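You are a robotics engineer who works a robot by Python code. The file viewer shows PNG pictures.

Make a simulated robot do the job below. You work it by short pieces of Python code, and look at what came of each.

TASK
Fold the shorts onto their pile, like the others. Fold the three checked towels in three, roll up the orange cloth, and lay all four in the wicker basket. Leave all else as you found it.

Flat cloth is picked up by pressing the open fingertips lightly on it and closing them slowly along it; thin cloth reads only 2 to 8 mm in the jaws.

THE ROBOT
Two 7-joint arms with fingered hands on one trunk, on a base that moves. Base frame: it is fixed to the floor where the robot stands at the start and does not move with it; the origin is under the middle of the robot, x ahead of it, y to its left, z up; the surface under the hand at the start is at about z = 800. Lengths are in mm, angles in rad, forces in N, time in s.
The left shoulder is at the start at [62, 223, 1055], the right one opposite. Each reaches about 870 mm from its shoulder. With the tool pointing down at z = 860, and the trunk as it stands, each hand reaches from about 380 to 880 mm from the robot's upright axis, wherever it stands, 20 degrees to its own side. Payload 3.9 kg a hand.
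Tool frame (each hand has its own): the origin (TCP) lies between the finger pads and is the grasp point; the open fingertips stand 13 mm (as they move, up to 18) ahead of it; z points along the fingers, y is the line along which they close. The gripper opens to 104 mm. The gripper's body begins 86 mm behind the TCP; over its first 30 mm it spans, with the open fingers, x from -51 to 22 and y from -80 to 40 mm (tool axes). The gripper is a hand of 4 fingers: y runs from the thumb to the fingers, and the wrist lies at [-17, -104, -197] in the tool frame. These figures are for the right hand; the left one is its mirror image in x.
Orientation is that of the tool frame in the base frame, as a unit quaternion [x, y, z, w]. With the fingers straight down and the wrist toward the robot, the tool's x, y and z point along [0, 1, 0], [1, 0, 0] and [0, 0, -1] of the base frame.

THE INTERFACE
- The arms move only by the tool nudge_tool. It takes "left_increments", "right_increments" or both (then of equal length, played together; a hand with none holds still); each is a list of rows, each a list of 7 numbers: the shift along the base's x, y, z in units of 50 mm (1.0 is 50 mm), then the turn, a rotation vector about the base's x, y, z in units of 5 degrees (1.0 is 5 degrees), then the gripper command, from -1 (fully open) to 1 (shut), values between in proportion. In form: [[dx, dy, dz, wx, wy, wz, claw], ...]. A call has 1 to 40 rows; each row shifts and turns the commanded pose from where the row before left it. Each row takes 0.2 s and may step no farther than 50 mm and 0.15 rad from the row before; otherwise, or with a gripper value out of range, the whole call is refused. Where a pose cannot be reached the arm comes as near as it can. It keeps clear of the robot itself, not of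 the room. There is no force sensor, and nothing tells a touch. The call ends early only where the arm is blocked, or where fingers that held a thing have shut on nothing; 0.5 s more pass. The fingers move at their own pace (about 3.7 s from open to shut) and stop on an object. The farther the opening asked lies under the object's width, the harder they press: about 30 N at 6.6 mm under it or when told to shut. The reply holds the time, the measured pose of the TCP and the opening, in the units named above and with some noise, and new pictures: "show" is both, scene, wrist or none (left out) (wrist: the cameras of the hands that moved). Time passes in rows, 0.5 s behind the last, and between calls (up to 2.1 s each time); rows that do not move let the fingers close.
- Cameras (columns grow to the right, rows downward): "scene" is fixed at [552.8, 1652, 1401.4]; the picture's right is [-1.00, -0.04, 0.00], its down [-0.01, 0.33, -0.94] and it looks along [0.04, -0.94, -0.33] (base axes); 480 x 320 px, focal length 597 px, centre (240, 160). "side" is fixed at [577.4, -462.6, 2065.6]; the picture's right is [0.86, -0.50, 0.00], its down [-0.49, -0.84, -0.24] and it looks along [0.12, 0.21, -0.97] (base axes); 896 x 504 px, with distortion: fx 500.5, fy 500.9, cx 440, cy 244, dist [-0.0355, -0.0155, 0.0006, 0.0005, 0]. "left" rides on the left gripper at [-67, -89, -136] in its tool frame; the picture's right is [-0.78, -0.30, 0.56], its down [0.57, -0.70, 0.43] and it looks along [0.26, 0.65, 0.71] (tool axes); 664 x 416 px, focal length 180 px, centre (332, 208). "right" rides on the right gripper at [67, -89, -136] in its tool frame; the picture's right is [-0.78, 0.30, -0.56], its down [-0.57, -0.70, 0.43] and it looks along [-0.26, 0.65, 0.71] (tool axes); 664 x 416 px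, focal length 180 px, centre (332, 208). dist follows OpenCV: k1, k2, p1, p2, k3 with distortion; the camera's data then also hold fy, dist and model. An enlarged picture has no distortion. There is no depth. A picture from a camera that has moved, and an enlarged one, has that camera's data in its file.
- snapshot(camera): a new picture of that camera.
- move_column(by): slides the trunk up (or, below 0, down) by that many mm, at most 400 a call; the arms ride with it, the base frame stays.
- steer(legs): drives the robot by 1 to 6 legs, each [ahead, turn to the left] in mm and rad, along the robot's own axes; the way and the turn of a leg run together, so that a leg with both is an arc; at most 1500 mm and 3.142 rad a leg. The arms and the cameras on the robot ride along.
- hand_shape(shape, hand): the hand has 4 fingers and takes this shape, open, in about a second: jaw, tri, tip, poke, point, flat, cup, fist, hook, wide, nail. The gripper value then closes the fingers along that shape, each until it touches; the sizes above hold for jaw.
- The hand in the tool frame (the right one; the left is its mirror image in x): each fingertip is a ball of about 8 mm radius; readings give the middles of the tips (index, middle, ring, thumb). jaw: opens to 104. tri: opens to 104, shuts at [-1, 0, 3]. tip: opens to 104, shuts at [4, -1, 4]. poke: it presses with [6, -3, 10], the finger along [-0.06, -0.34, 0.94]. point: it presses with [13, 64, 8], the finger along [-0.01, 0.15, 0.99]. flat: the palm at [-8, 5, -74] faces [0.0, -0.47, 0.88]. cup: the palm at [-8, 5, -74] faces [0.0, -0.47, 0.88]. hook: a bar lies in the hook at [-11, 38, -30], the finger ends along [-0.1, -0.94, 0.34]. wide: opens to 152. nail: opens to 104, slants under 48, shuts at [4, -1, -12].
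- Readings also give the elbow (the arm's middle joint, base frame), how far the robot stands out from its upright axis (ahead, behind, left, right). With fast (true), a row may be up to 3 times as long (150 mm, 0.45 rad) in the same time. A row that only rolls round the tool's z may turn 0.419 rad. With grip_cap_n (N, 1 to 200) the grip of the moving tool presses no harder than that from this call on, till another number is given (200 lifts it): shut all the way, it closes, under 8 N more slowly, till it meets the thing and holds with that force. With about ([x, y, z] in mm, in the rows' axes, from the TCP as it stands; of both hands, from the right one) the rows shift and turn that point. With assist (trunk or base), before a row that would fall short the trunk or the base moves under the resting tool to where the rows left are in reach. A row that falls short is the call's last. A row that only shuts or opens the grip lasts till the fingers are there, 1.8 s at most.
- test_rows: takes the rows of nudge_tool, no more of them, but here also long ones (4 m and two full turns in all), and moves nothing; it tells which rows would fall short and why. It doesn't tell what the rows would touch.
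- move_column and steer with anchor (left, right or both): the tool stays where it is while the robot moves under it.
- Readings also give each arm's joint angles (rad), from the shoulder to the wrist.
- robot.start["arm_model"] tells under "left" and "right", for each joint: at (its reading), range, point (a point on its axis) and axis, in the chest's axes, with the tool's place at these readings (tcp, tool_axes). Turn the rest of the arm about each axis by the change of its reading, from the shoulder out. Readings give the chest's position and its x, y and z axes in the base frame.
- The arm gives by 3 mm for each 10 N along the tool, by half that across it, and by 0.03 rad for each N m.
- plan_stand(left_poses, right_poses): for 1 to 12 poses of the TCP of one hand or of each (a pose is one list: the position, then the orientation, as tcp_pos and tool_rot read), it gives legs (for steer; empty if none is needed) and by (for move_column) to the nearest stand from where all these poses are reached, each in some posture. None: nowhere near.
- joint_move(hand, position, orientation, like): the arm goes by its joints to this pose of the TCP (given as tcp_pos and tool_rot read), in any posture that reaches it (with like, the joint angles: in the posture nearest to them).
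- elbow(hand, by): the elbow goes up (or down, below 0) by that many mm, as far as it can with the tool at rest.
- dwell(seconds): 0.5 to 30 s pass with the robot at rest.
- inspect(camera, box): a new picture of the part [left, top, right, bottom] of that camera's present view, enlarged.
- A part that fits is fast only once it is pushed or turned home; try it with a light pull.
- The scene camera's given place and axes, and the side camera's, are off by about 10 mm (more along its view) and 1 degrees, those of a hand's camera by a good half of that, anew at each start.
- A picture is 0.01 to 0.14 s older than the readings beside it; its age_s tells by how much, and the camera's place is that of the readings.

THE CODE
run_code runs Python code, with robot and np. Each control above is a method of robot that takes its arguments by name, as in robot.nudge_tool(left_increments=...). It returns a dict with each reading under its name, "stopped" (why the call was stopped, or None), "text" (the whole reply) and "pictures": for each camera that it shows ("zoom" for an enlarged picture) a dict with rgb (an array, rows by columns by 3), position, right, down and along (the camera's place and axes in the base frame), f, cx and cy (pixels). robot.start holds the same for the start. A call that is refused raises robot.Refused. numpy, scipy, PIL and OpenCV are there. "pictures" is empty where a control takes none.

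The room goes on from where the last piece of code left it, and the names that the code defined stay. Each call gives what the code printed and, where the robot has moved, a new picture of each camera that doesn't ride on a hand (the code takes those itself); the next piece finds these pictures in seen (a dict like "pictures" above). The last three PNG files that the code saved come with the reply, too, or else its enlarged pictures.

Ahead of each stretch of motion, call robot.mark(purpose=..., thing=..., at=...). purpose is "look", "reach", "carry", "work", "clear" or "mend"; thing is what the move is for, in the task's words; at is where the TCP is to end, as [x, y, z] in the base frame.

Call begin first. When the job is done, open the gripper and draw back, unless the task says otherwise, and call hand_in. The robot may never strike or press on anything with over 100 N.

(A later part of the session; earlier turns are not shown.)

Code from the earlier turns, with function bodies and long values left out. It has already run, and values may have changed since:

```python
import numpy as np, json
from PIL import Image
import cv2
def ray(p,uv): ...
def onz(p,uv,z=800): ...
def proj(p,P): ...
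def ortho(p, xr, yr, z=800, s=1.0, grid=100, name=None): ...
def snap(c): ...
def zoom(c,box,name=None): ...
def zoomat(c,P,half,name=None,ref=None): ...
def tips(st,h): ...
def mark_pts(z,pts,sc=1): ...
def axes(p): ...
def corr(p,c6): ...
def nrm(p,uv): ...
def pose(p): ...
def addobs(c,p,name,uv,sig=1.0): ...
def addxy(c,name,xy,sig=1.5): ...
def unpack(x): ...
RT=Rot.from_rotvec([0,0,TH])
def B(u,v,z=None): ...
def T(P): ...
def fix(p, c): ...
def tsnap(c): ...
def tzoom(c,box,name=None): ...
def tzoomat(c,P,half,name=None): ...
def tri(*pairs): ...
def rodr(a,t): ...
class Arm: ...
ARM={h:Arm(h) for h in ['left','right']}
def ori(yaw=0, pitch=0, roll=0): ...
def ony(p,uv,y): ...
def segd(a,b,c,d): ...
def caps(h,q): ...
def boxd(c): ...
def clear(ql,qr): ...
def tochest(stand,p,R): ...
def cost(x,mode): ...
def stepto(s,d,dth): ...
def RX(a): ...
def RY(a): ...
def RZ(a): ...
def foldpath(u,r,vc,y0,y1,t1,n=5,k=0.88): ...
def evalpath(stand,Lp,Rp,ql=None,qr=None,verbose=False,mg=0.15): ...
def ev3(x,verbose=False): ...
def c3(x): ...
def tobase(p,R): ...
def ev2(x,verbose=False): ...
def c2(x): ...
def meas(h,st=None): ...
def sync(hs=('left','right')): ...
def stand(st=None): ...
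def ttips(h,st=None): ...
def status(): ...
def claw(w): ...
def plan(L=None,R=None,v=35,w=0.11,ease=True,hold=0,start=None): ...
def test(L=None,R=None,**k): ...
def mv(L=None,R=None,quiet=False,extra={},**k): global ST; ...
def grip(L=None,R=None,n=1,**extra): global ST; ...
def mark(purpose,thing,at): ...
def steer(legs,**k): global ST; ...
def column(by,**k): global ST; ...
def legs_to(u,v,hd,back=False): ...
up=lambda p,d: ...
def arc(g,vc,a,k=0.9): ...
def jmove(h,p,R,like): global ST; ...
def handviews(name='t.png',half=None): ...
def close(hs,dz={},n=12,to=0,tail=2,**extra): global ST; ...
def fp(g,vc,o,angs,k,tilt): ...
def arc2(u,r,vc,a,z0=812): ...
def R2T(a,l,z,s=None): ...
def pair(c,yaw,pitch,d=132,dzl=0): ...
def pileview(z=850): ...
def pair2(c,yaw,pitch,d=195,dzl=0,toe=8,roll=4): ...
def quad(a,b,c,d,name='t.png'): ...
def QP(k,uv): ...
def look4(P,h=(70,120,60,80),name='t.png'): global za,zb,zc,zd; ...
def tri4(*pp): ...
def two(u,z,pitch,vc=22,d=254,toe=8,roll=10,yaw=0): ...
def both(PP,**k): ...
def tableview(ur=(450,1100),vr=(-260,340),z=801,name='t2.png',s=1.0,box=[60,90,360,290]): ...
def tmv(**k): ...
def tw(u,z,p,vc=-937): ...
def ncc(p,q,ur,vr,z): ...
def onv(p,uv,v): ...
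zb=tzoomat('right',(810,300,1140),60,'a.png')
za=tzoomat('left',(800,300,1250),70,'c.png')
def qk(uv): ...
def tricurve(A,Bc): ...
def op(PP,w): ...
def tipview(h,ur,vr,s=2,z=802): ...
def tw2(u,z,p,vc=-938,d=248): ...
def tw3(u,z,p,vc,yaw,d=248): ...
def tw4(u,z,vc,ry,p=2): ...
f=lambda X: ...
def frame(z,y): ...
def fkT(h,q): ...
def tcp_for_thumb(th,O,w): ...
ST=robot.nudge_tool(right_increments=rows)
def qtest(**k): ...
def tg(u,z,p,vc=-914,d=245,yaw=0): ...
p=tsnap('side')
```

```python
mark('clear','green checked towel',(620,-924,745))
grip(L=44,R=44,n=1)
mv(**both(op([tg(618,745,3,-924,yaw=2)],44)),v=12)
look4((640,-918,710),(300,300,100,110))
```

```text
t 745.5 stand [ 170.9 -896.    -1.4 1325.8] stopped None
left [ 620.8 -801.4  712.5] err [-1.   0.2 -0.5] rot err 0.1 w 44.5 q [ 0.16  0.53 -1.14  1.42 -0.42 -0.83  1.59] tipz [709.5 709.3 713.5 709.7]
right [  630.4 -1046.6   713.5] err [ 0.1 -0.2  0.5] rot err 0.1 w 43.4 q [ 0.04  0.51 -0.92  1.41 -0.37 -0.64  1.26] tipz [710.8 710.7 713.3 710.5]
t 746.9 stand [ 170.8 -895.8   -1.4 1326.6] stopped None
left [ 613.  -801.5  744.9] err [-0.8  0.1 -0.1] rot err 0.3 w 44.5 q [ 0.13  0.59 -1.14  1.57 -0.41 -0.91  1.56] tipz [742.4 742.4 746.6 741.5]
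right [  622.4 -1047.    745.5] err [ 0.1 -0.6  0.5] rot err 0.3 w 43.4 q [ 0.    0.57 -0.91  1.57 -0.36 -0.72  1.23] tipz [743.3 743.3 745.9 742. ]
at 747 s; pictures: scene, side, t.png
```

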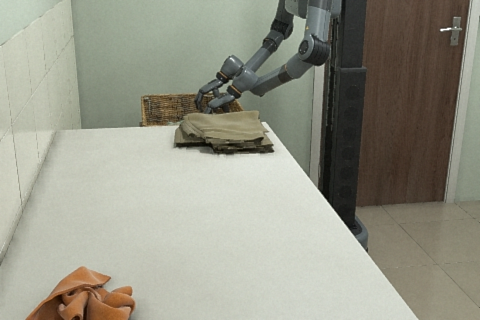

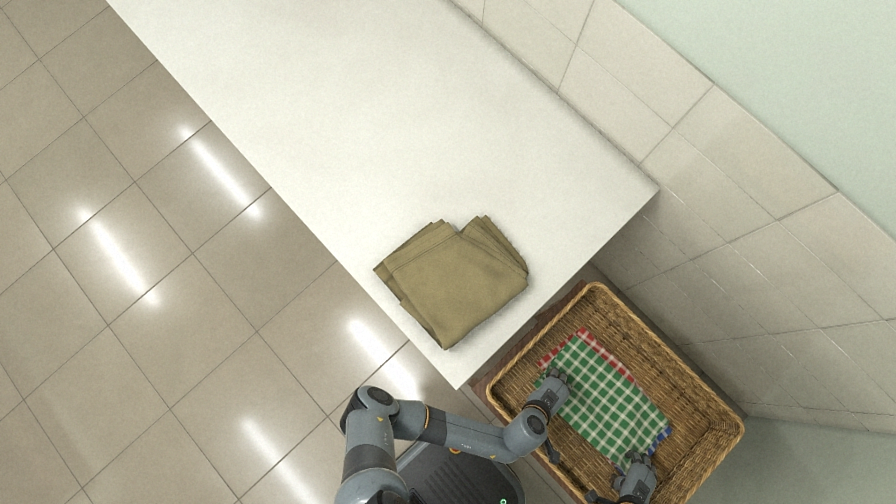

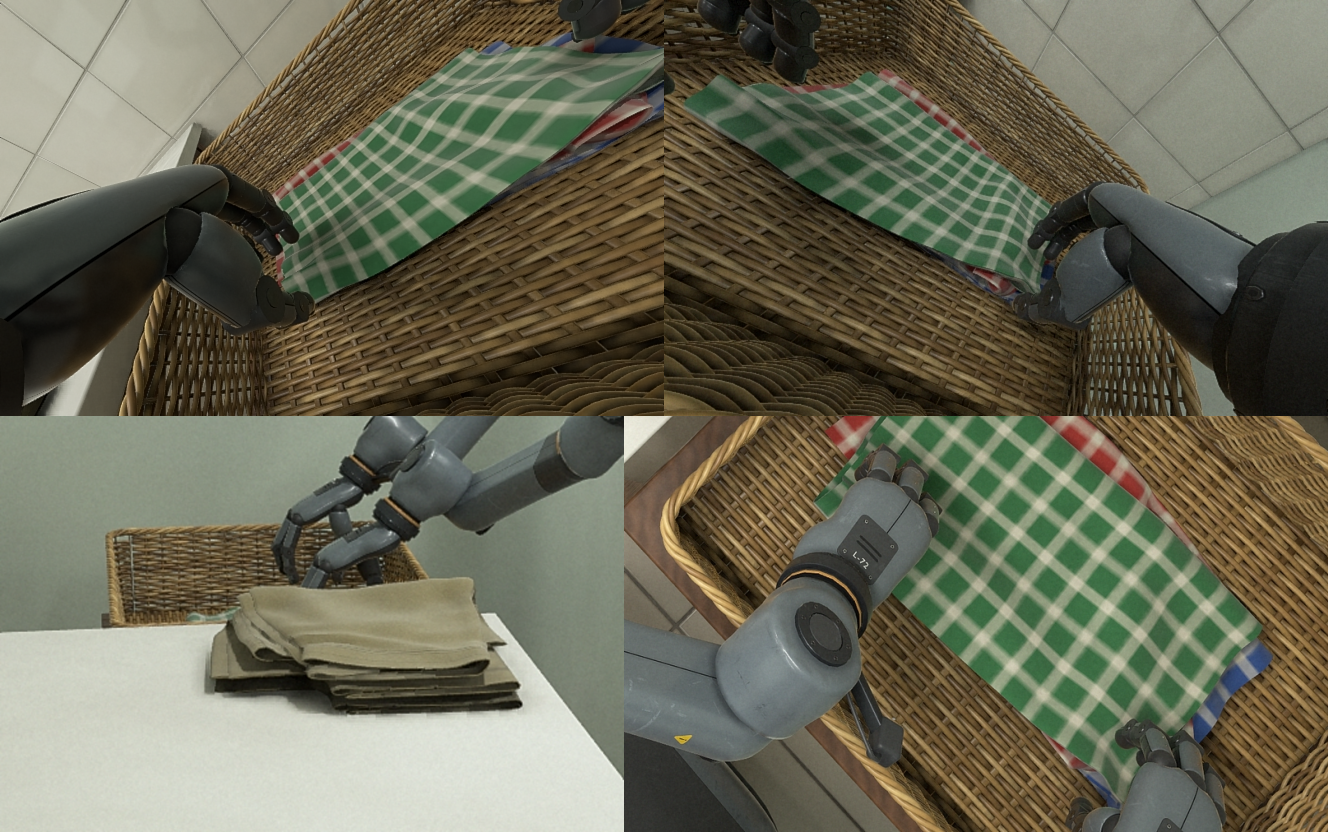

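```python
mark('clear','green checked towel',(672,-915,1010))
tmv(**both(op([tg(636,860,6,-922,yaw=1),tg(672,1010,8,-915)],44)),v=40)
look4((710,-918,700),(200,200,100,110))
p=tsnap('side'); ortho(p,(480,950),(-1200,-660),695,1.6,50,'o.png')
z=tzoom('scene',[10,230,160,320],'s.png')
```

```text
9 rows: every row is in reach
left fingertips at the last pose, as now bent (base frame): [[861.0, -627.0, 1010.0], [857.0, -607.0, 1010.0], [851.0, -587.0, 1014.0], [800.0, -631.0, 1004.0]]
right fingertips at the last pose, as now bent (base frame): [[911.0, -848.0, 1011.0], [916.0, -868.0, 1010.0], [920.0, -888.0, 1013.0], [854.0, -870.0, 1003.0]]
t 749.2 stand [ 170.6 -895.8   -1.4 1325.6] stopped None
left [ 671.3 -792.4 1010.4] err [-0.7  0.1  0.4] rot err 0.2 w 44.5 q [ 0.31  0.84 -0.89  2.26  0.03 -1.38  1.23] tipz [1010.6 1010.5 1014.4 1004.3]
right [  671.4 -1037.3  1011.3] err [-0.6  0.2  1.3] rot err 0.3 w 43.4 q [ 0.19  0.75 -0.74  2.25  0.02 -1.33  1.02] tipz [1011.9 1011.9 1015.1 1005. ]
at 749 s; pictures: scene, side, t.png, o.png, s.png
```

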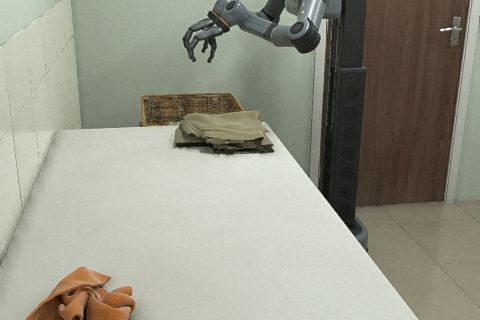

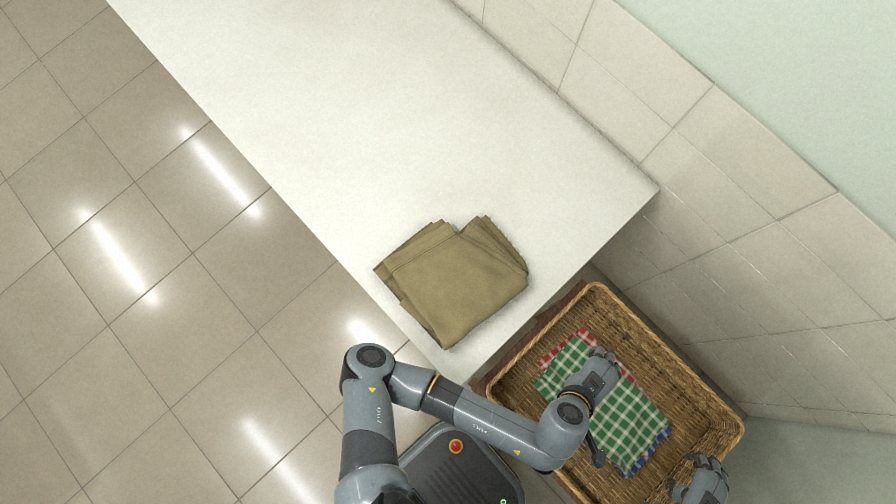

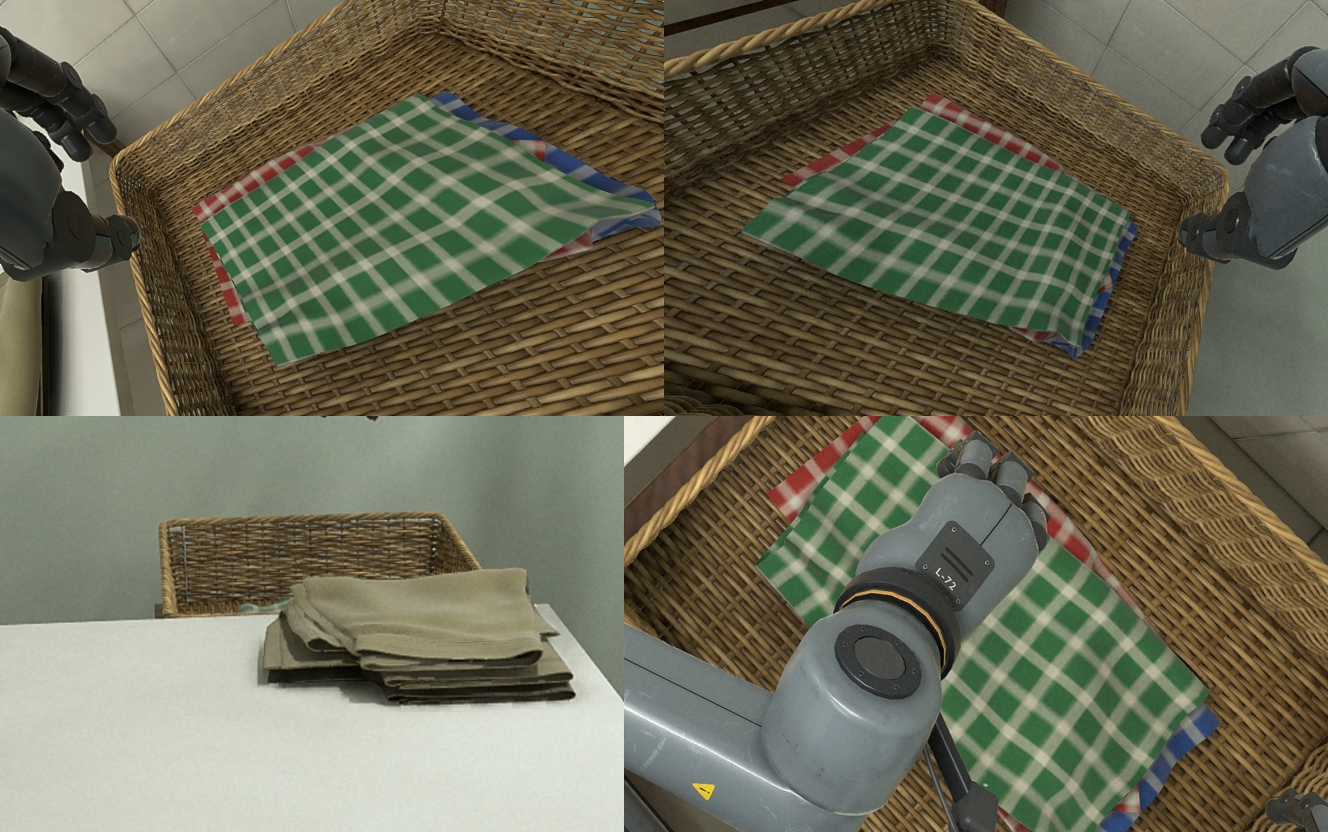

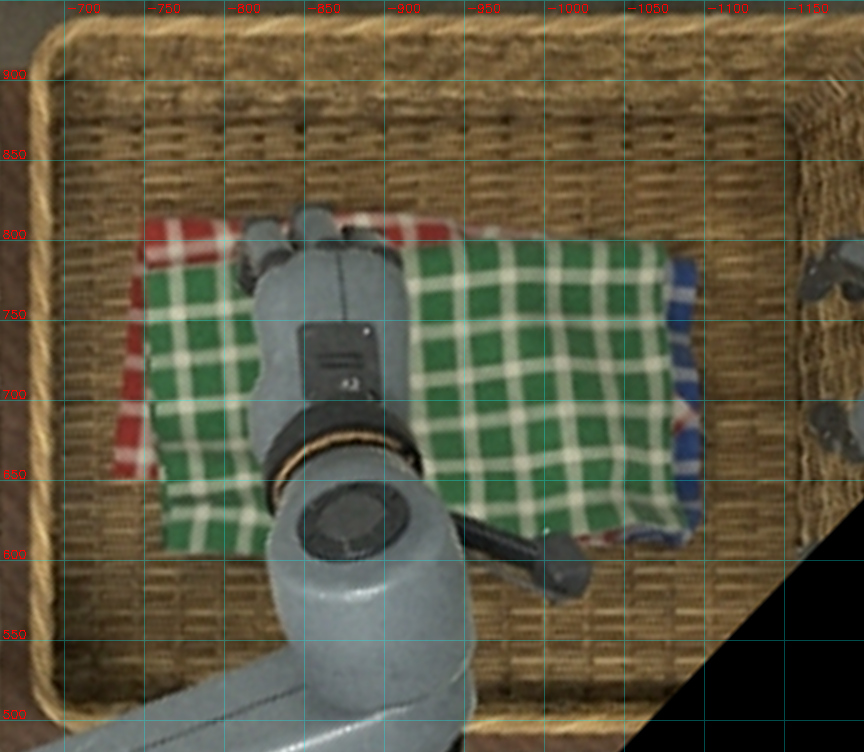

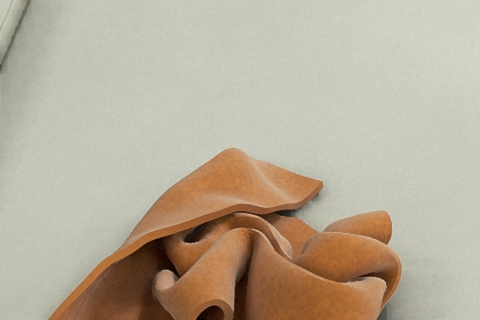

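```python
mark('reach','orange cloth',(830,330,1010))
steer([(0,91.4),(1075,0),(245,-90)])
look4((980,530,815),(110,70,75,60))
```

```text
t 762.4 stand [ 352.1  325.5   -0.4 1325.7] stopped None
left [ 851.   437.9 1009.6] err [0. 0. 0.] rot err 0.0 w 44.5 q [ 0.31  0.84 -0.89  2.26  0.03 -1.37  1.23] tipz [1009.8 1009.6 1013.6 1003.5]
right [ 855.2  192.8 1010.7] err [0. 0. 0.] rot err 0.0 w 43.4 q [ 0.19  0.75 -0.74  2.25  0.02 -1.33  1.02] tipz [1011.3 1011.2 1014.5 1004.4]
at 762 s; pictures: scene, side, t.png
```

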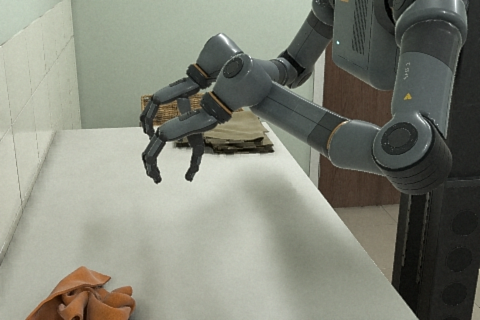

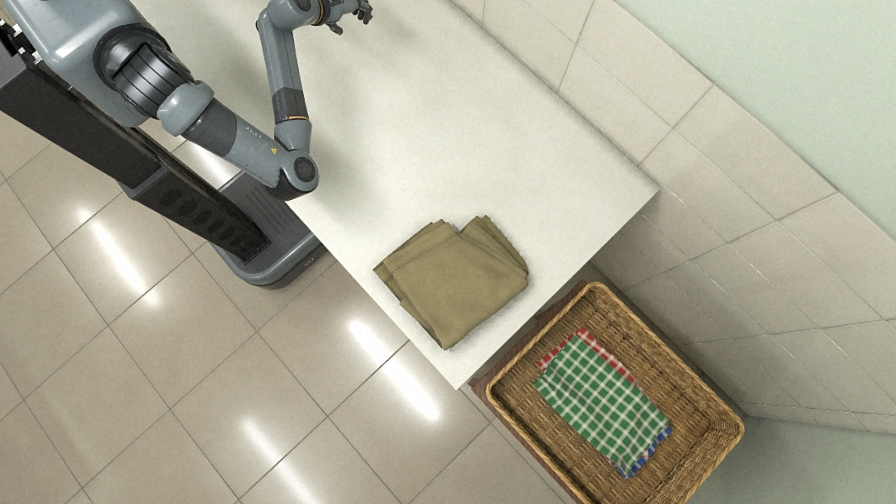

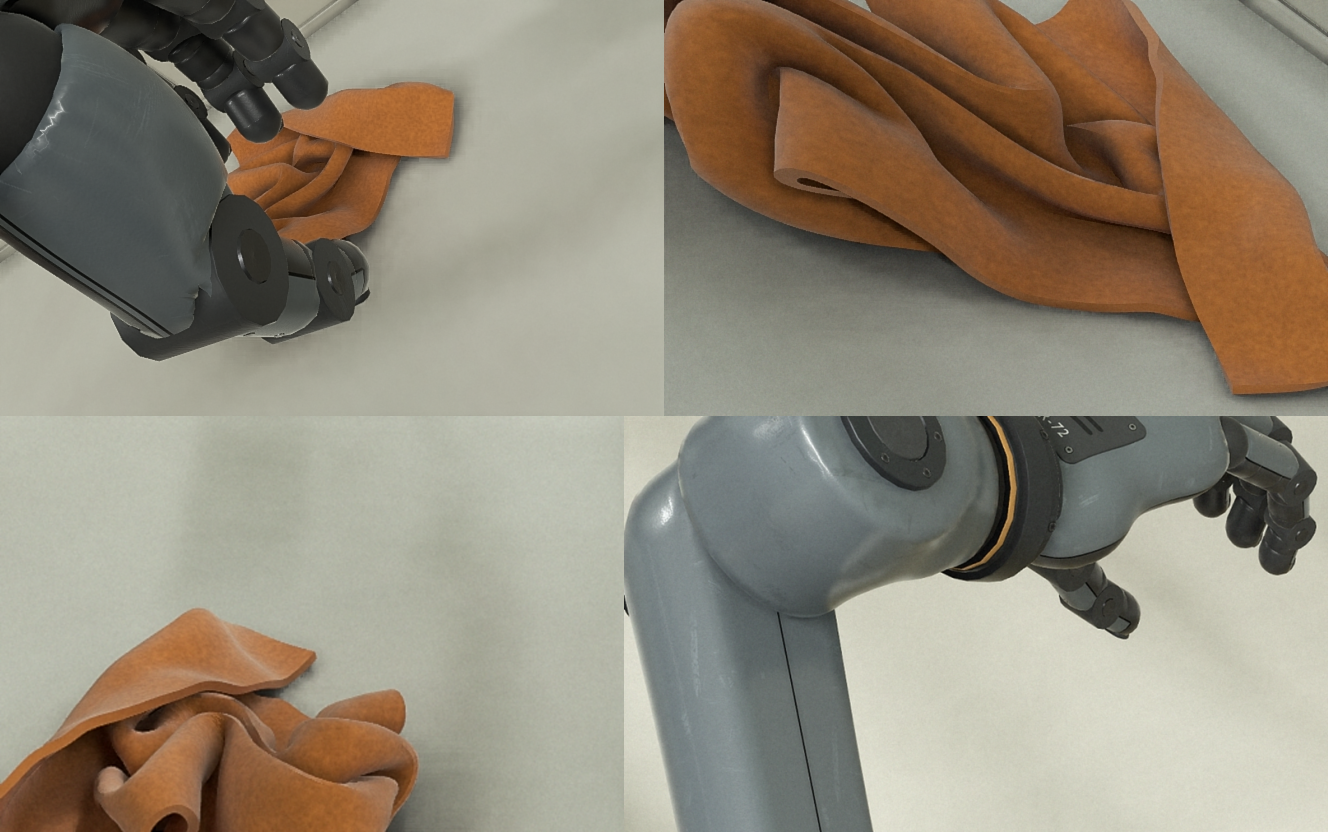

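```python
look4((980,470,812),(40,50,45,60))
z=tzoomat('right',(1000,560,815),120,'s.png')
```

```text
at 762 s; pictures: t.png, s.png
```

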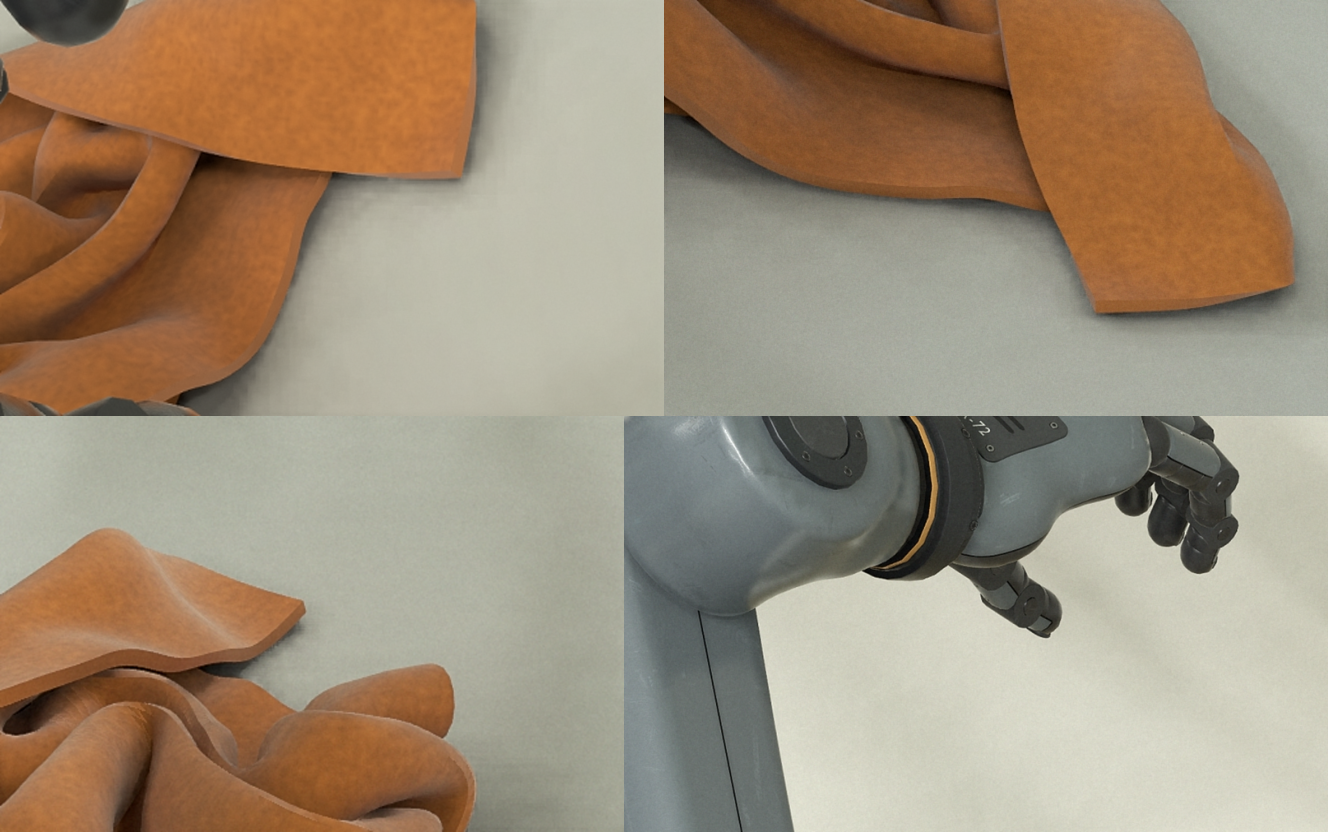

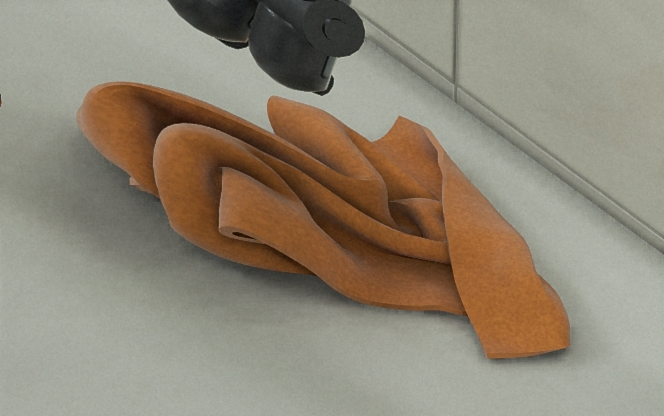

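```python
C1=tri4((461,178),(1096,303),(304,602))
C1=tri4((461,178),(1096,303))
E=tri4((1293,284),(165,555))
print(onz(zb,QP(1,(1293,284)),803))
print(tri4((1047,205),(330,172)))
for c in ('right','left'):
    p=tzoomat(c,(1000,540,815),150)
    globals()['o_'+c]=ortho(p,(850,1200),(380,780),808,1.8,50)
Image.fromarray(np.hstack([o_right,o_left])).save('o.png')
```

```text
[980.6 439.8 800.8] [2.9, 1.5, 3.9]
[975.6 438.6 804.5] [1.0, 1.0]
[1022.6  413.8  806.1] [1.1, 1.1]
[1023.696  415.157  803.   ]
[995.2 468.9 806.6] [0.5, 0.5]
[995.194 468.928 806.573]
at 762 s; pictures: o.png
```

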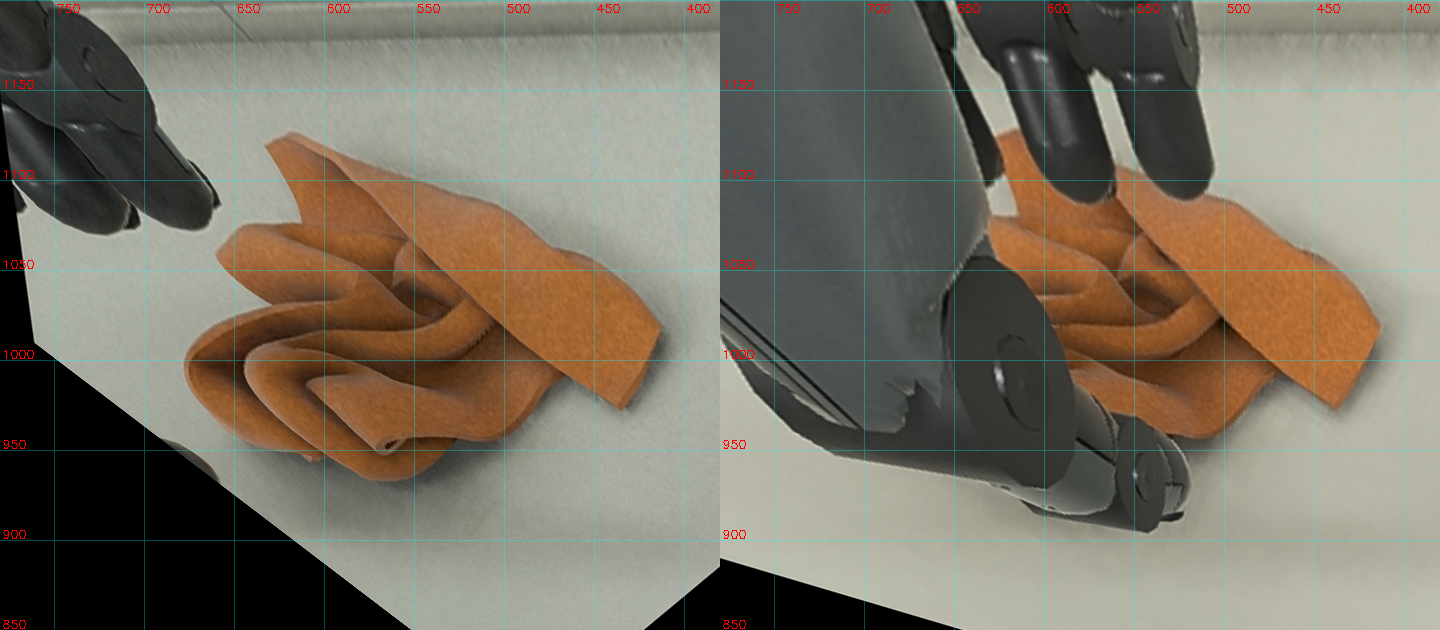

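```python
z1=tzoomat('right',(1105,610,812),30)
z2=tzoomat('right',(960,590,815),45)
z3=tzoom('scene',[0,260,90,320])
z4=tzoomat('left',(1105,610,812),35)
quad(z1,z2,z3,z4)
```

```text
at 762 s; pictures: t.png
```

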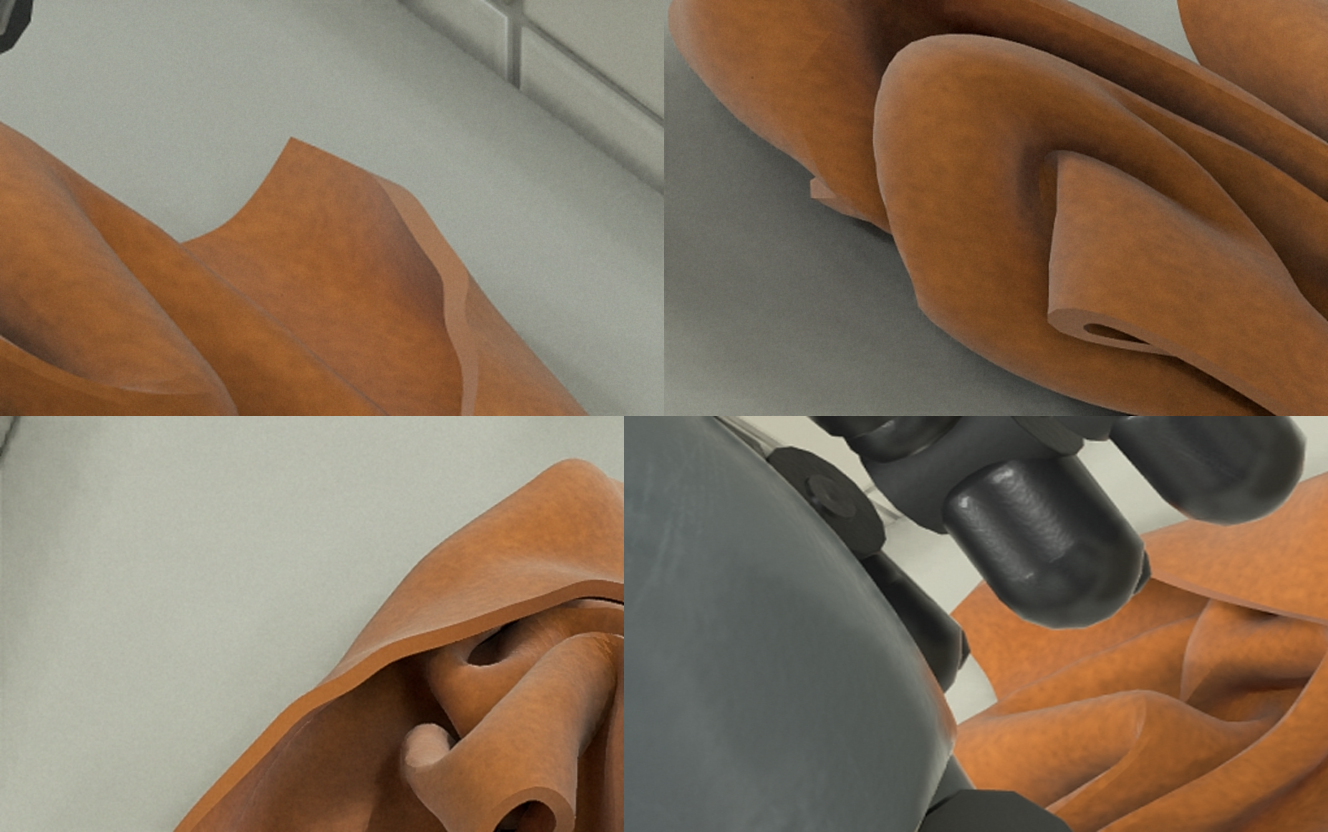

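```python
zr=tzoomat('right',(1050,530,812),60,'a.png')
zs=tzoom('scene',[10,253,120,320],'b.png')
print(zr['rgb'].shape,zs['rgb'].shape)
Image.fromarray(np.vstack([cv2.resize(zr['rgb'],None,fx=2,fy=2,interpolation=cv2.INTER_CUBIC)])).save('a.png')
Image.fromarray(np.vstack([cv2.resize(zs['rgb'],None,fx=2,fy=2,interpolation=cv2.INTER_CUBIC)])).save('b.png')
```

```text
(416, 664, 3) (320, 480, 3)
at 762 s; pictures: a.png, b.png
```

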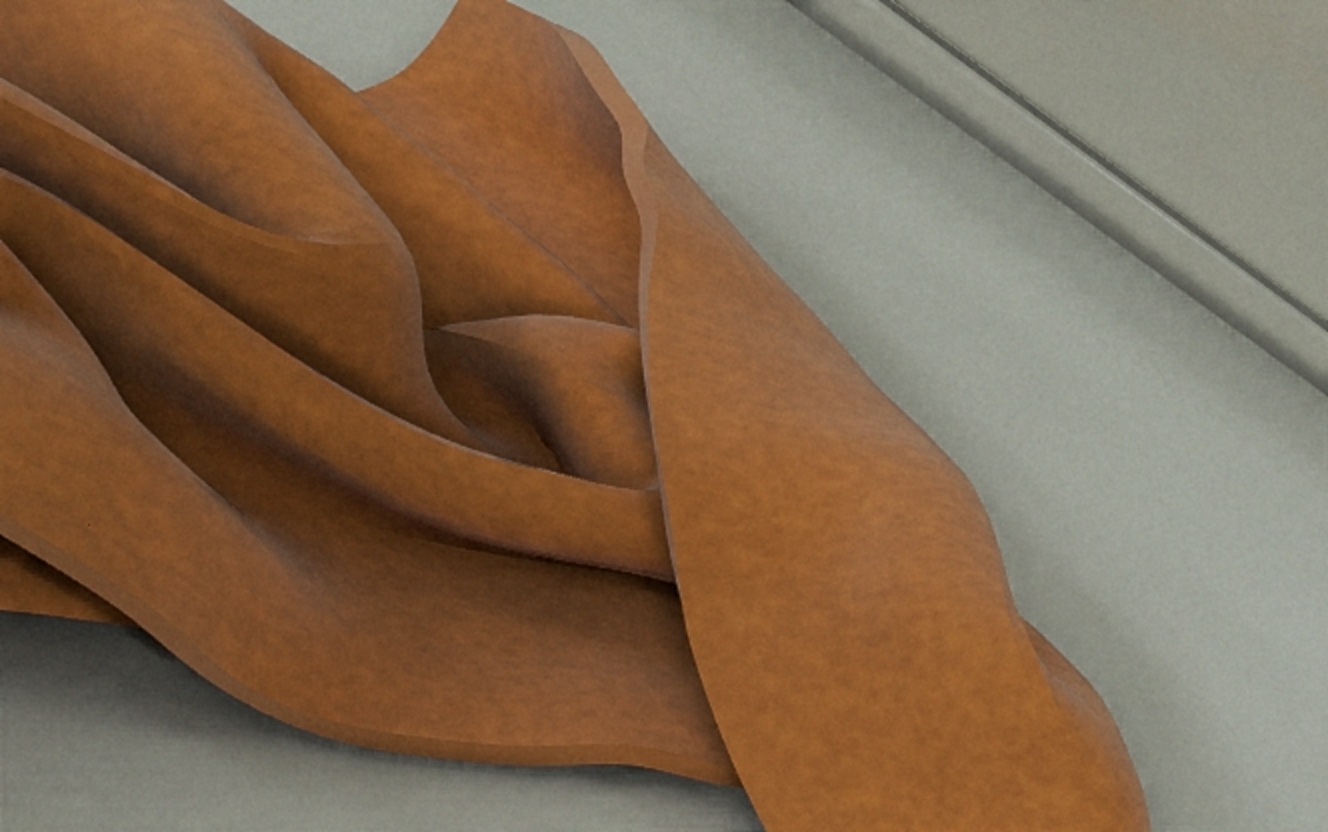

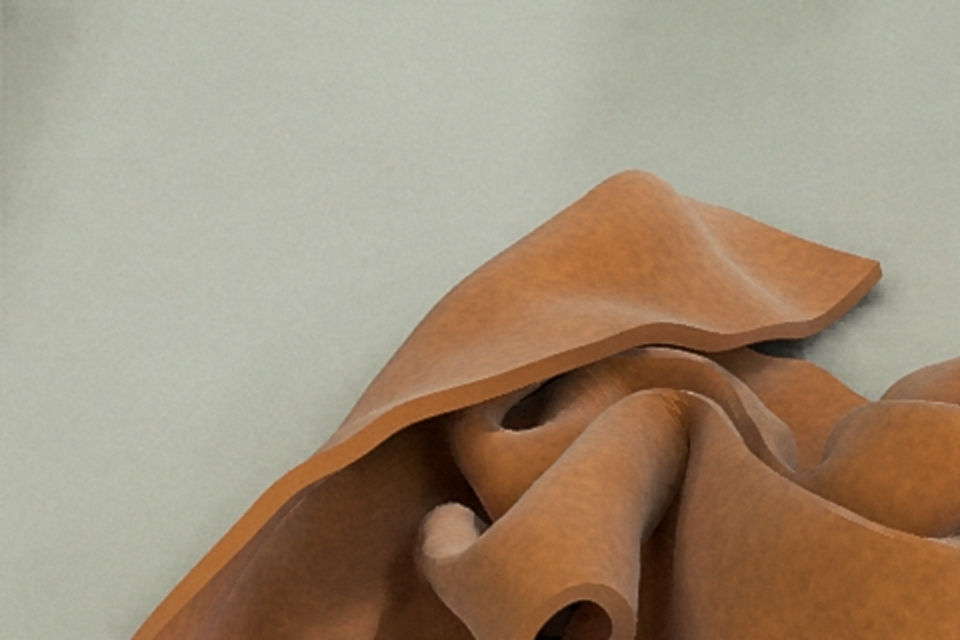

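```python
def tcurve(pa,A,pb,B,sa=1,sb=1):
    B=np.array(B,float)/sb; s=np.linspace(0,len(B)-1,30*len(B)); Bi=np.stack([np.interp(s,range(len(B)),B[:,k]) for k in (0,1)],1); out=[]
    for a in A:
        best=min(((tri((pa,np.array(a)/sa),(pb,b)),b) for b in Bi),key=lambda x:x[0][1][0])
        print(a,np.round(best[0][0]),best[0][1],np.round(best[1]*sb)); out.append(best[0][0])
    return np.array(out)
Bs=[(878,262),(815,318),(725,333),(660,322),(560,352),(470,385),(400,405),(330,448),(275,485),(200,565),(135,636),(90,690)]
EA=tcurve(zr,[(762,828),(735,770),(705,690),(678,585),(660,470),(645,350),(655,215),(645,130),(610,70),(580,35)],zs,Bs,2,2)
print(onz(z1,(292,138),803))
print(np.sum(np.linalg.norm(np.diff(EA,axis=0),axis=1)))
```

```text
(762, 828) [985. 456. 811.] [0.0, 0.0] [872. 267.]
(735, 770) [992. 468. 810.] [0.0, 0.0] [834. 301.]
(705, 690) [1001.  480.  814.] [0.1, 0.1] [792. 322.]
(678, 585) [1011.  494.  820.] [0.1, 0.1] [737. 331.]
(660, 470) [1021.  507.  830.] [0.0, 0.0] [678. 325.]
(645, 350) [1036.  522.  837.] [0.1, 0.1] [598. 340.]
(655, 215) [1060.  543.  841.] [0.0, 0.0] [460. 388.]
(645, 130) [1074.  557.  844.] [0.0, 0.0] [380. 417.]
(610, 70) [1079.  568.  847.] [0.0, 0.0] [346. 438.]
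(580, 35) [1079.  573.  849.] [0.0, 0.0] [342. 441.]
[1124.809  638.671  803.   ]
159.6178375152776
at 762 s; pictures: none, as the robot has not moved
```

```python
def bp(p,R_): return [*map(float,RT.apply(p)),*map(float,(RT*R_).as_quat())]
for yl,pl in ((-30,5),(-20,15),(-10,20)):
    r=robot.plan_stand(left_poses=[bp((1108,596,812),ori(yl,pl,0))],right_poses=[bp((993,445,810),ori(15,3,0))])
    print(yl,pl,r['text'])
print(ST['text'][:1500])
am=robot.start['arm_model']; print([ (j['range']) for j in am['left']['joints']] if 'joints' in am['left'] else am['left'])
```

```text
-30 5 legs: [[0.0, 0.785], [106.1, 0.0], [0.0, -0.785]]
by: -300.0
-20 15 legs: [[75.0, 0.0]]
by: -300.0
-10 20 legs: [[0.0, 0.785], [106.1, 0.0], [0.0, -0.785]]
by: -100.0
time: 762.4
left_tcp_pos: [733.6, 614.7, 1009.6]
left_tool_rot: [0.618, 0.783, 0.048, 0.051]
left_width: 44.5
left_shape: jaw
left_fingertips: [[-8.5, 30.0, 4.2], [11.7, 30.7, 4.0], [31.4, 30.1, -0.5], [-0.3, -31.5, 1.8]]
left_joint angles: [0.311, 0.84, -0.89, 2.258, 0.03, -1.367, 1.227]
left_elbow: [352.0, 840.1, 1134.1]
right_tcp_pos: [791.7, 376.5, 1010.7]
right_tool_rot: [0.615, 0.785, 0.06, 0.038]
right_width: 43.4
right_shape: jaw
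right_fingertips: [[8.8, 30.5, 3.9], [-10.6, 30.9, 3.7], [-32.9, 29.5, -0.1], [-0.5, -31.1, 1.9]]
right_joint angles: [0.187, 0.747, -0.74, 2.248, 0.024, -1.328, 1.025]
right_elbow: [500.2, 33.0, 1107.9]
trunk travel left (down, up): [-778.0, 162.0]
robot x, y, heading: [270.5, 392.9, 0.214]
stands out: [570.0, 240.0, 490.0, 480.0]
chest position: [271.7, 395.1, 1325.7]
chest axes: [[0.9768, 0.2143, 0.0003], [-0.2143, 0.9768, -0.0003], [-0.0004, 0.0003, 1.0]]
cut short: leg 3
{'at': [-0.38589, 1.19712, 1.00775, 2.36422, 1.48964, -1.64166, 0.39619], 'range': [[-1.15192, 2.96706], [-0.40143, 2.56563], [-2.56563, 2.56563], [0.03491, 2.51327], [-2.86234, 2.86234], [-2.00713, 2.00713], [-3.00197, 3.00197]], 'point': [[69.9, 153.4, 0.1], [62.1, 222.5, 1.6], [41.8, 302.1, -26.3], [16.4, 499.2, -74.9], [102.3, 484.4, -3.0], [281.2, 451.7, 153.3], [314.4, 451.3, 109.5]], 'axis': [[0.0, -0.9553, -0.2956], [0.9265, 0.1113, -0.3595], [0.2348, -0.9175, 0.3211], [0.6266, -0.1097, -0.7716], [-0.6886, 0.3858, -0.614], [-0.3131, -0.9219, -0.2281], [-0.6037, 0.0078, 0.7972]], 'slides': [False, False, False, False, False, False, False], 'tcp': [386.0, 433.3, -42.9], 'tool_axes': [[0.0059, 1.0, -0.0053], [1.0, -0.0059, 0.0024], [0.0024, -0.0053, -1.0]]}
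at 762 s; pictures: scene, side
```

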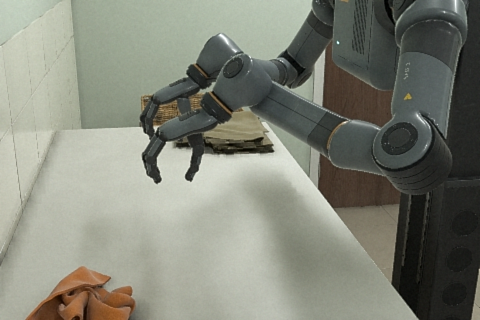

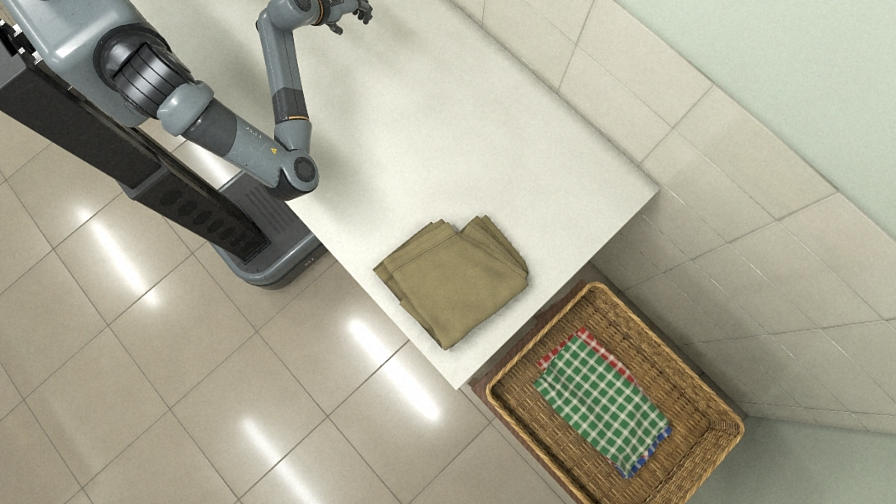

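```python
def ikT(h,p,R_,s,q0=None):
    G=RZ(s[2]); pc=G.inv().apply(np.array(p,float)-np.array([s[0],s[1],s[3]])); Rc=(G.inv()*R_).as_matrix()
    q0=q0 if q0 is not None else ST[h+'_joint angles']
    return ARM[h].ik(pc,Rc,q0,it=100)
for s in [(352,325,-0.4,1326),(352,325,-0.4,1226),(352,325,-0.4,1126),(352,325,-10,1126),(365,450,0,1326),(365,450,0,1226),(365,450,0,1126),(365,520,0,1226),(365,520,0,1126)]:
    o=[]
    for yl,pl in ((-35,5),(-35,20),(-20,15),(0,15),(0,30)):
        q,e=ikT('left',(1106,598,814),ori(yl,pl,0),s); o.append('%d/%.2f'%(e,q[3]))
    q,e=ikT('right',(993,445,810),ori(15,3,0),s)
    print(s,o,'R %d/%.2f'%(e,q[3]))
```

```text
(352, 325, -0.4, 1326) ['34/0.48', '29/0.41', '6/0.36', '0/0.46', '0/0.30'] R 0/0.43
(352, 325, -0.4, 1226) ['0/0.64', '0/0.79', '0/1.08', '0/1.10', '0/1.00'] R 0/1.03
(352, 325, -0.4, 1126) ['0/1.05', '0/1.19', '0/1.34', '0/1.37', '0/1.37'] R 0/1.28
(352, 325, -10, 1126) ['0/1.28', '0/1.35', '0/1.50', '0/1.54', '0/1.51'] R 0/1.03
(365, 450, 0, 1326) ['22/0.23', '3/0.36', '0/0.60', '0/0.58', '0/0.44'] R 0/1.10
(365, 450, 0, 1226) ['0/1.00', '0/1.10', '0/1.16', '0/1.14', '0/1.07'] R 0/1.45
(365, 450, 0, 1126) ['0/1.25', '0/1.40', '0/1.42', '0/1.41', '0/1.41'] R 0/1.66
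(365, 520, 0, 1226) ['0/0.96', '0/1.07', '0/1.09', '0/1.04', '0/0.99'] R 0/1.56
(365, 520, 0, 1126) ['0/1.22', '0/1.37', '0/1.37', '0/1.33', '0/1.34'] R 0/1.76
at 762 s; pictures: none, as the robot has not moved
```

```python
mark('reach','orange cloth',(1100,605,890))
column(-125)
OL=ori(-30,14,0); OR=ori(15,3,0)
tmv(L=[((980,530,905),ori(-12,12,0),50),((1092,606,892),OL,50)],R=[((925,330,885),ori(8,5,0),42),((985,437,862),OR,42)],v=35)
look4((1050,540,815),(200,200,70,60))
```

```text
t 764.5 stand [ 352.2  325.1   -0.4 1201.1] stopped None
left [851.3 437.7 885.2] err [0. 0. 0.] rot err 0.0 w 44.5 q [ 0.31  0.84 -0.89  2.26  0.03 -1.37  1.23] tipz [885.4 885.3 889.3 879. ]
right [855.5 192.4 886.2] err [0. 0. 0.] rot err 0.0 w 43.4 q [ 0.19  0.74 -0.74  2.25  0.02 -1.33  1.02] tipz [886.8 886.7 890.  879.9]
10 rows: every row is in reach
left fingertips at the last pose, as now bent (base frame): [[958.0, 814.0, 895.0], [964.0, 833.0, 895.0], [969.0, 854.0, 899.0], [904.0, 840.0, 882.0]]
right fingertips at the last pose, as now bent (base frame): [[887.0, 665.0, 859.0], [896.0, 647.0, 859.0], [906.0, 629.0, 863.0], [837.0, 629.0, 856.0]]
t 767.1 stand [ 352.5  325.1   -0.4 1200.3] stopped None
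left [1092.5  605.9  891.7] err [ 0.5 -0.1 -0.3] rot err 0.2 w 49.3 q [ 0.82  0.98 -0.85  1.31  1.43 -0.59 -0.21] tipz [895.3 896.  899.7 880.9]
right [984.9 436.8 861.7] err [-0.1 -0.2 -0.3] rot err 0.3 w 42.6 q [ 0.88  0.16 -1.03  1.31  0.27 -1.17  0.97] tipz [858.8 858.8 862.5 857.2]
at 767 s; pictures: scene, side, t.png
```

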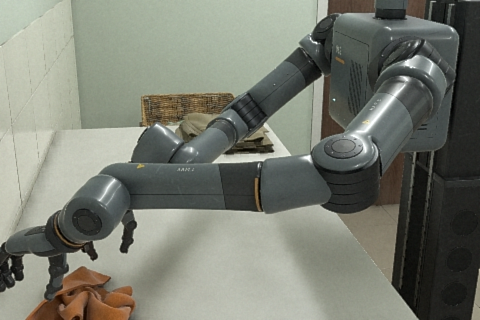

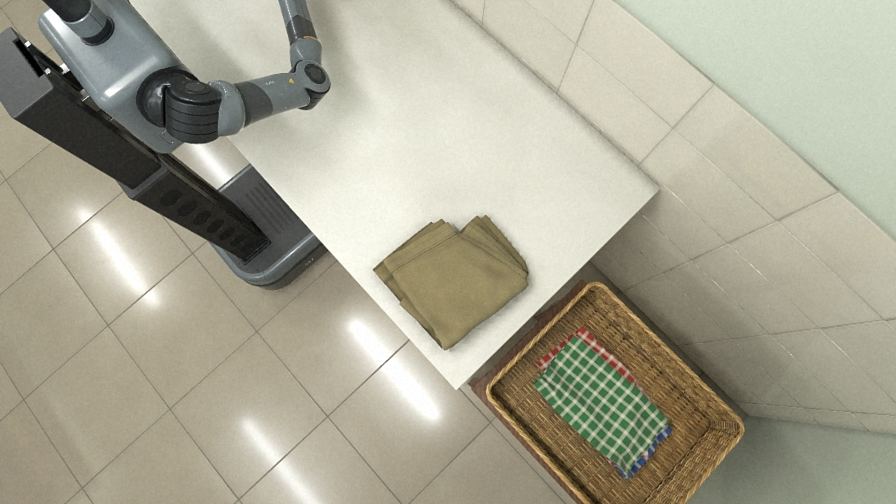

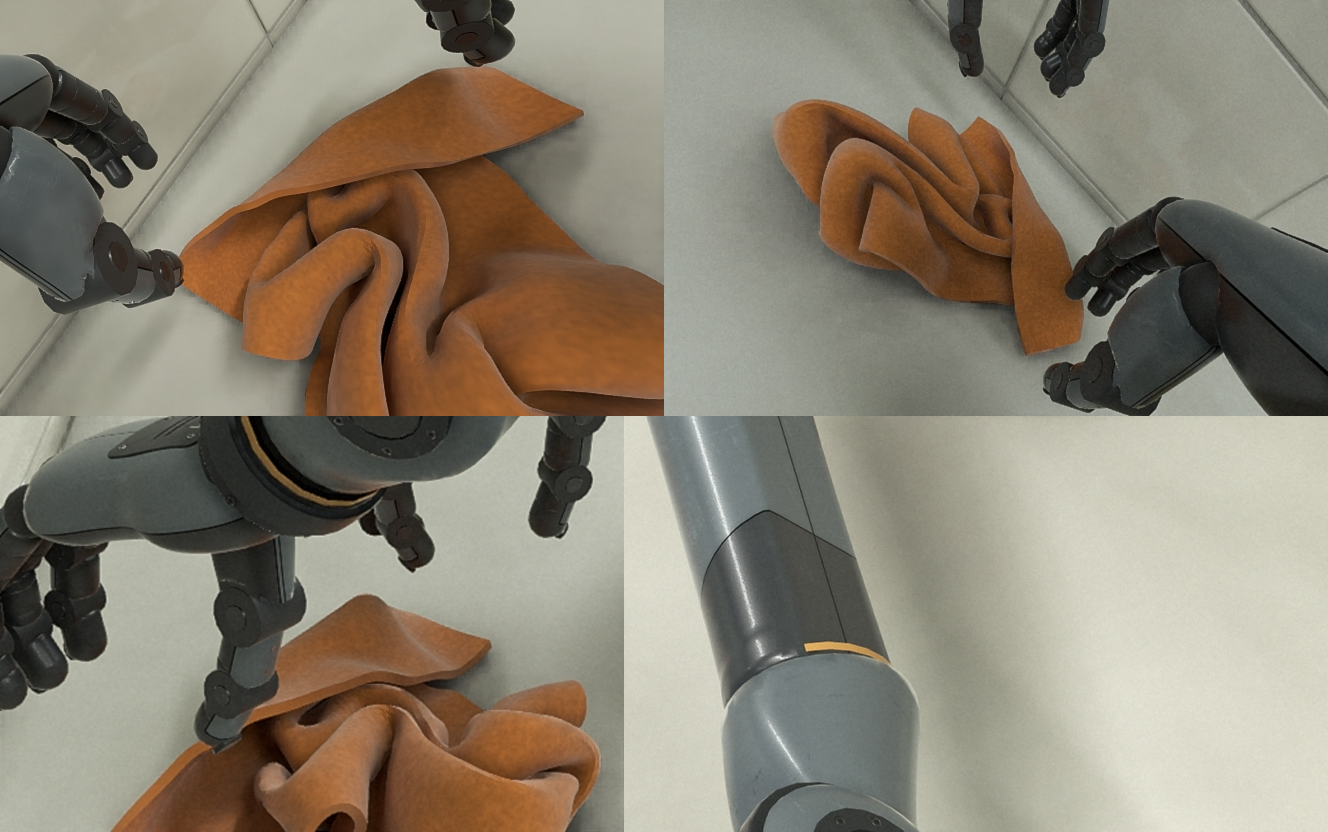

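```python
tri4((583,113),(1026,353))
look4((1105,595,818),(55,45,70,60))
```

```text
[984.  441.8 799.8] [1.3, 1.3]
at 767 s; pictures: t.png
```

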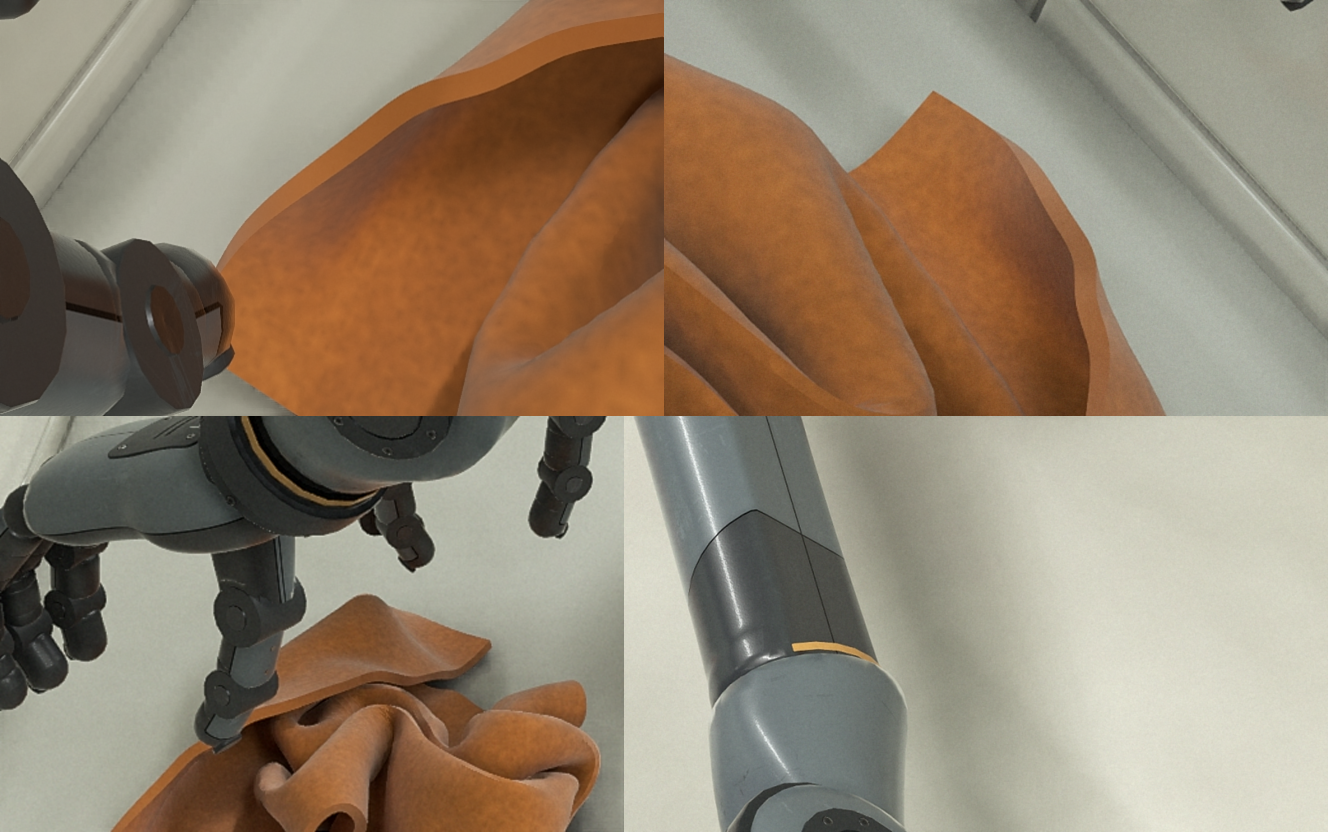

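```python
EA2=tricurve([(1005,140),(1030,185),(1055,225),(1075,265),(1078,310),(1088,360),(1088,410)],[(215,275),(240,243),(290,205),(340,170),(385,135),(420,112),(490,90),(550,62),(610,46),(660,38)])
print(onz(zb,QP(1,(934,92)),803), onz(zb,QP(1,(849,172)),803),onz(za,(228,374),803),onz(za,(296,412),803))
pl=tzoomat('left',(1050,540,815),200); pr=tzoomat('right',(1050,540,815),160)
def draw(im,ur,vr,s,pts,col):
    for q in pts: cv2.circle(im,(int((vr[1]-q[1])*s),int((ur[1]-q[0])*s)),3,col,-1)
ims=[]
for p_ in (pl,pr):
    im=ortho(p_,(940,1170),(390,680),804,2.3,50); draw(im,(940,1170),(390,680),2.3,EA2,(0,0,255)); draw(im,(940,1170),(390,680),2.3,EA[:7],(0,255,0)); ims.append(im)
Image.fromarray(np.hstack(ims)).save('o.png')
```

```text
(1005, 140) [1104.  601.  832.] [0.0, 0.0] [287. 207.]
(1030, 185) [1094.  587.  836.] [0.0, 0.0] [354. 159.]
(1055, 225) [1085.  575.  840.] [0.2, 0.2] [419. 112.]
(1075, 265) [1096.  573.  828.] [1.1, 1.1] [415. 115.]
(1078, 310) [1105.  570.  815.] [0.1, 0.1] [417. 114.]
(1088, 360) [1130.  571.  788.] [0.0, 0.0] [392. 131.]
(1088, 410) [1187.  583.  729.] [0.0, 0.0] [329. 178.]
[1137.     638.555  803.   ] [1094.967  623.594  803.   ] [1116.722  633.779  803.   ] [1098.714  629.851  803.   ]
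at 767 s; pictures: o.png
```

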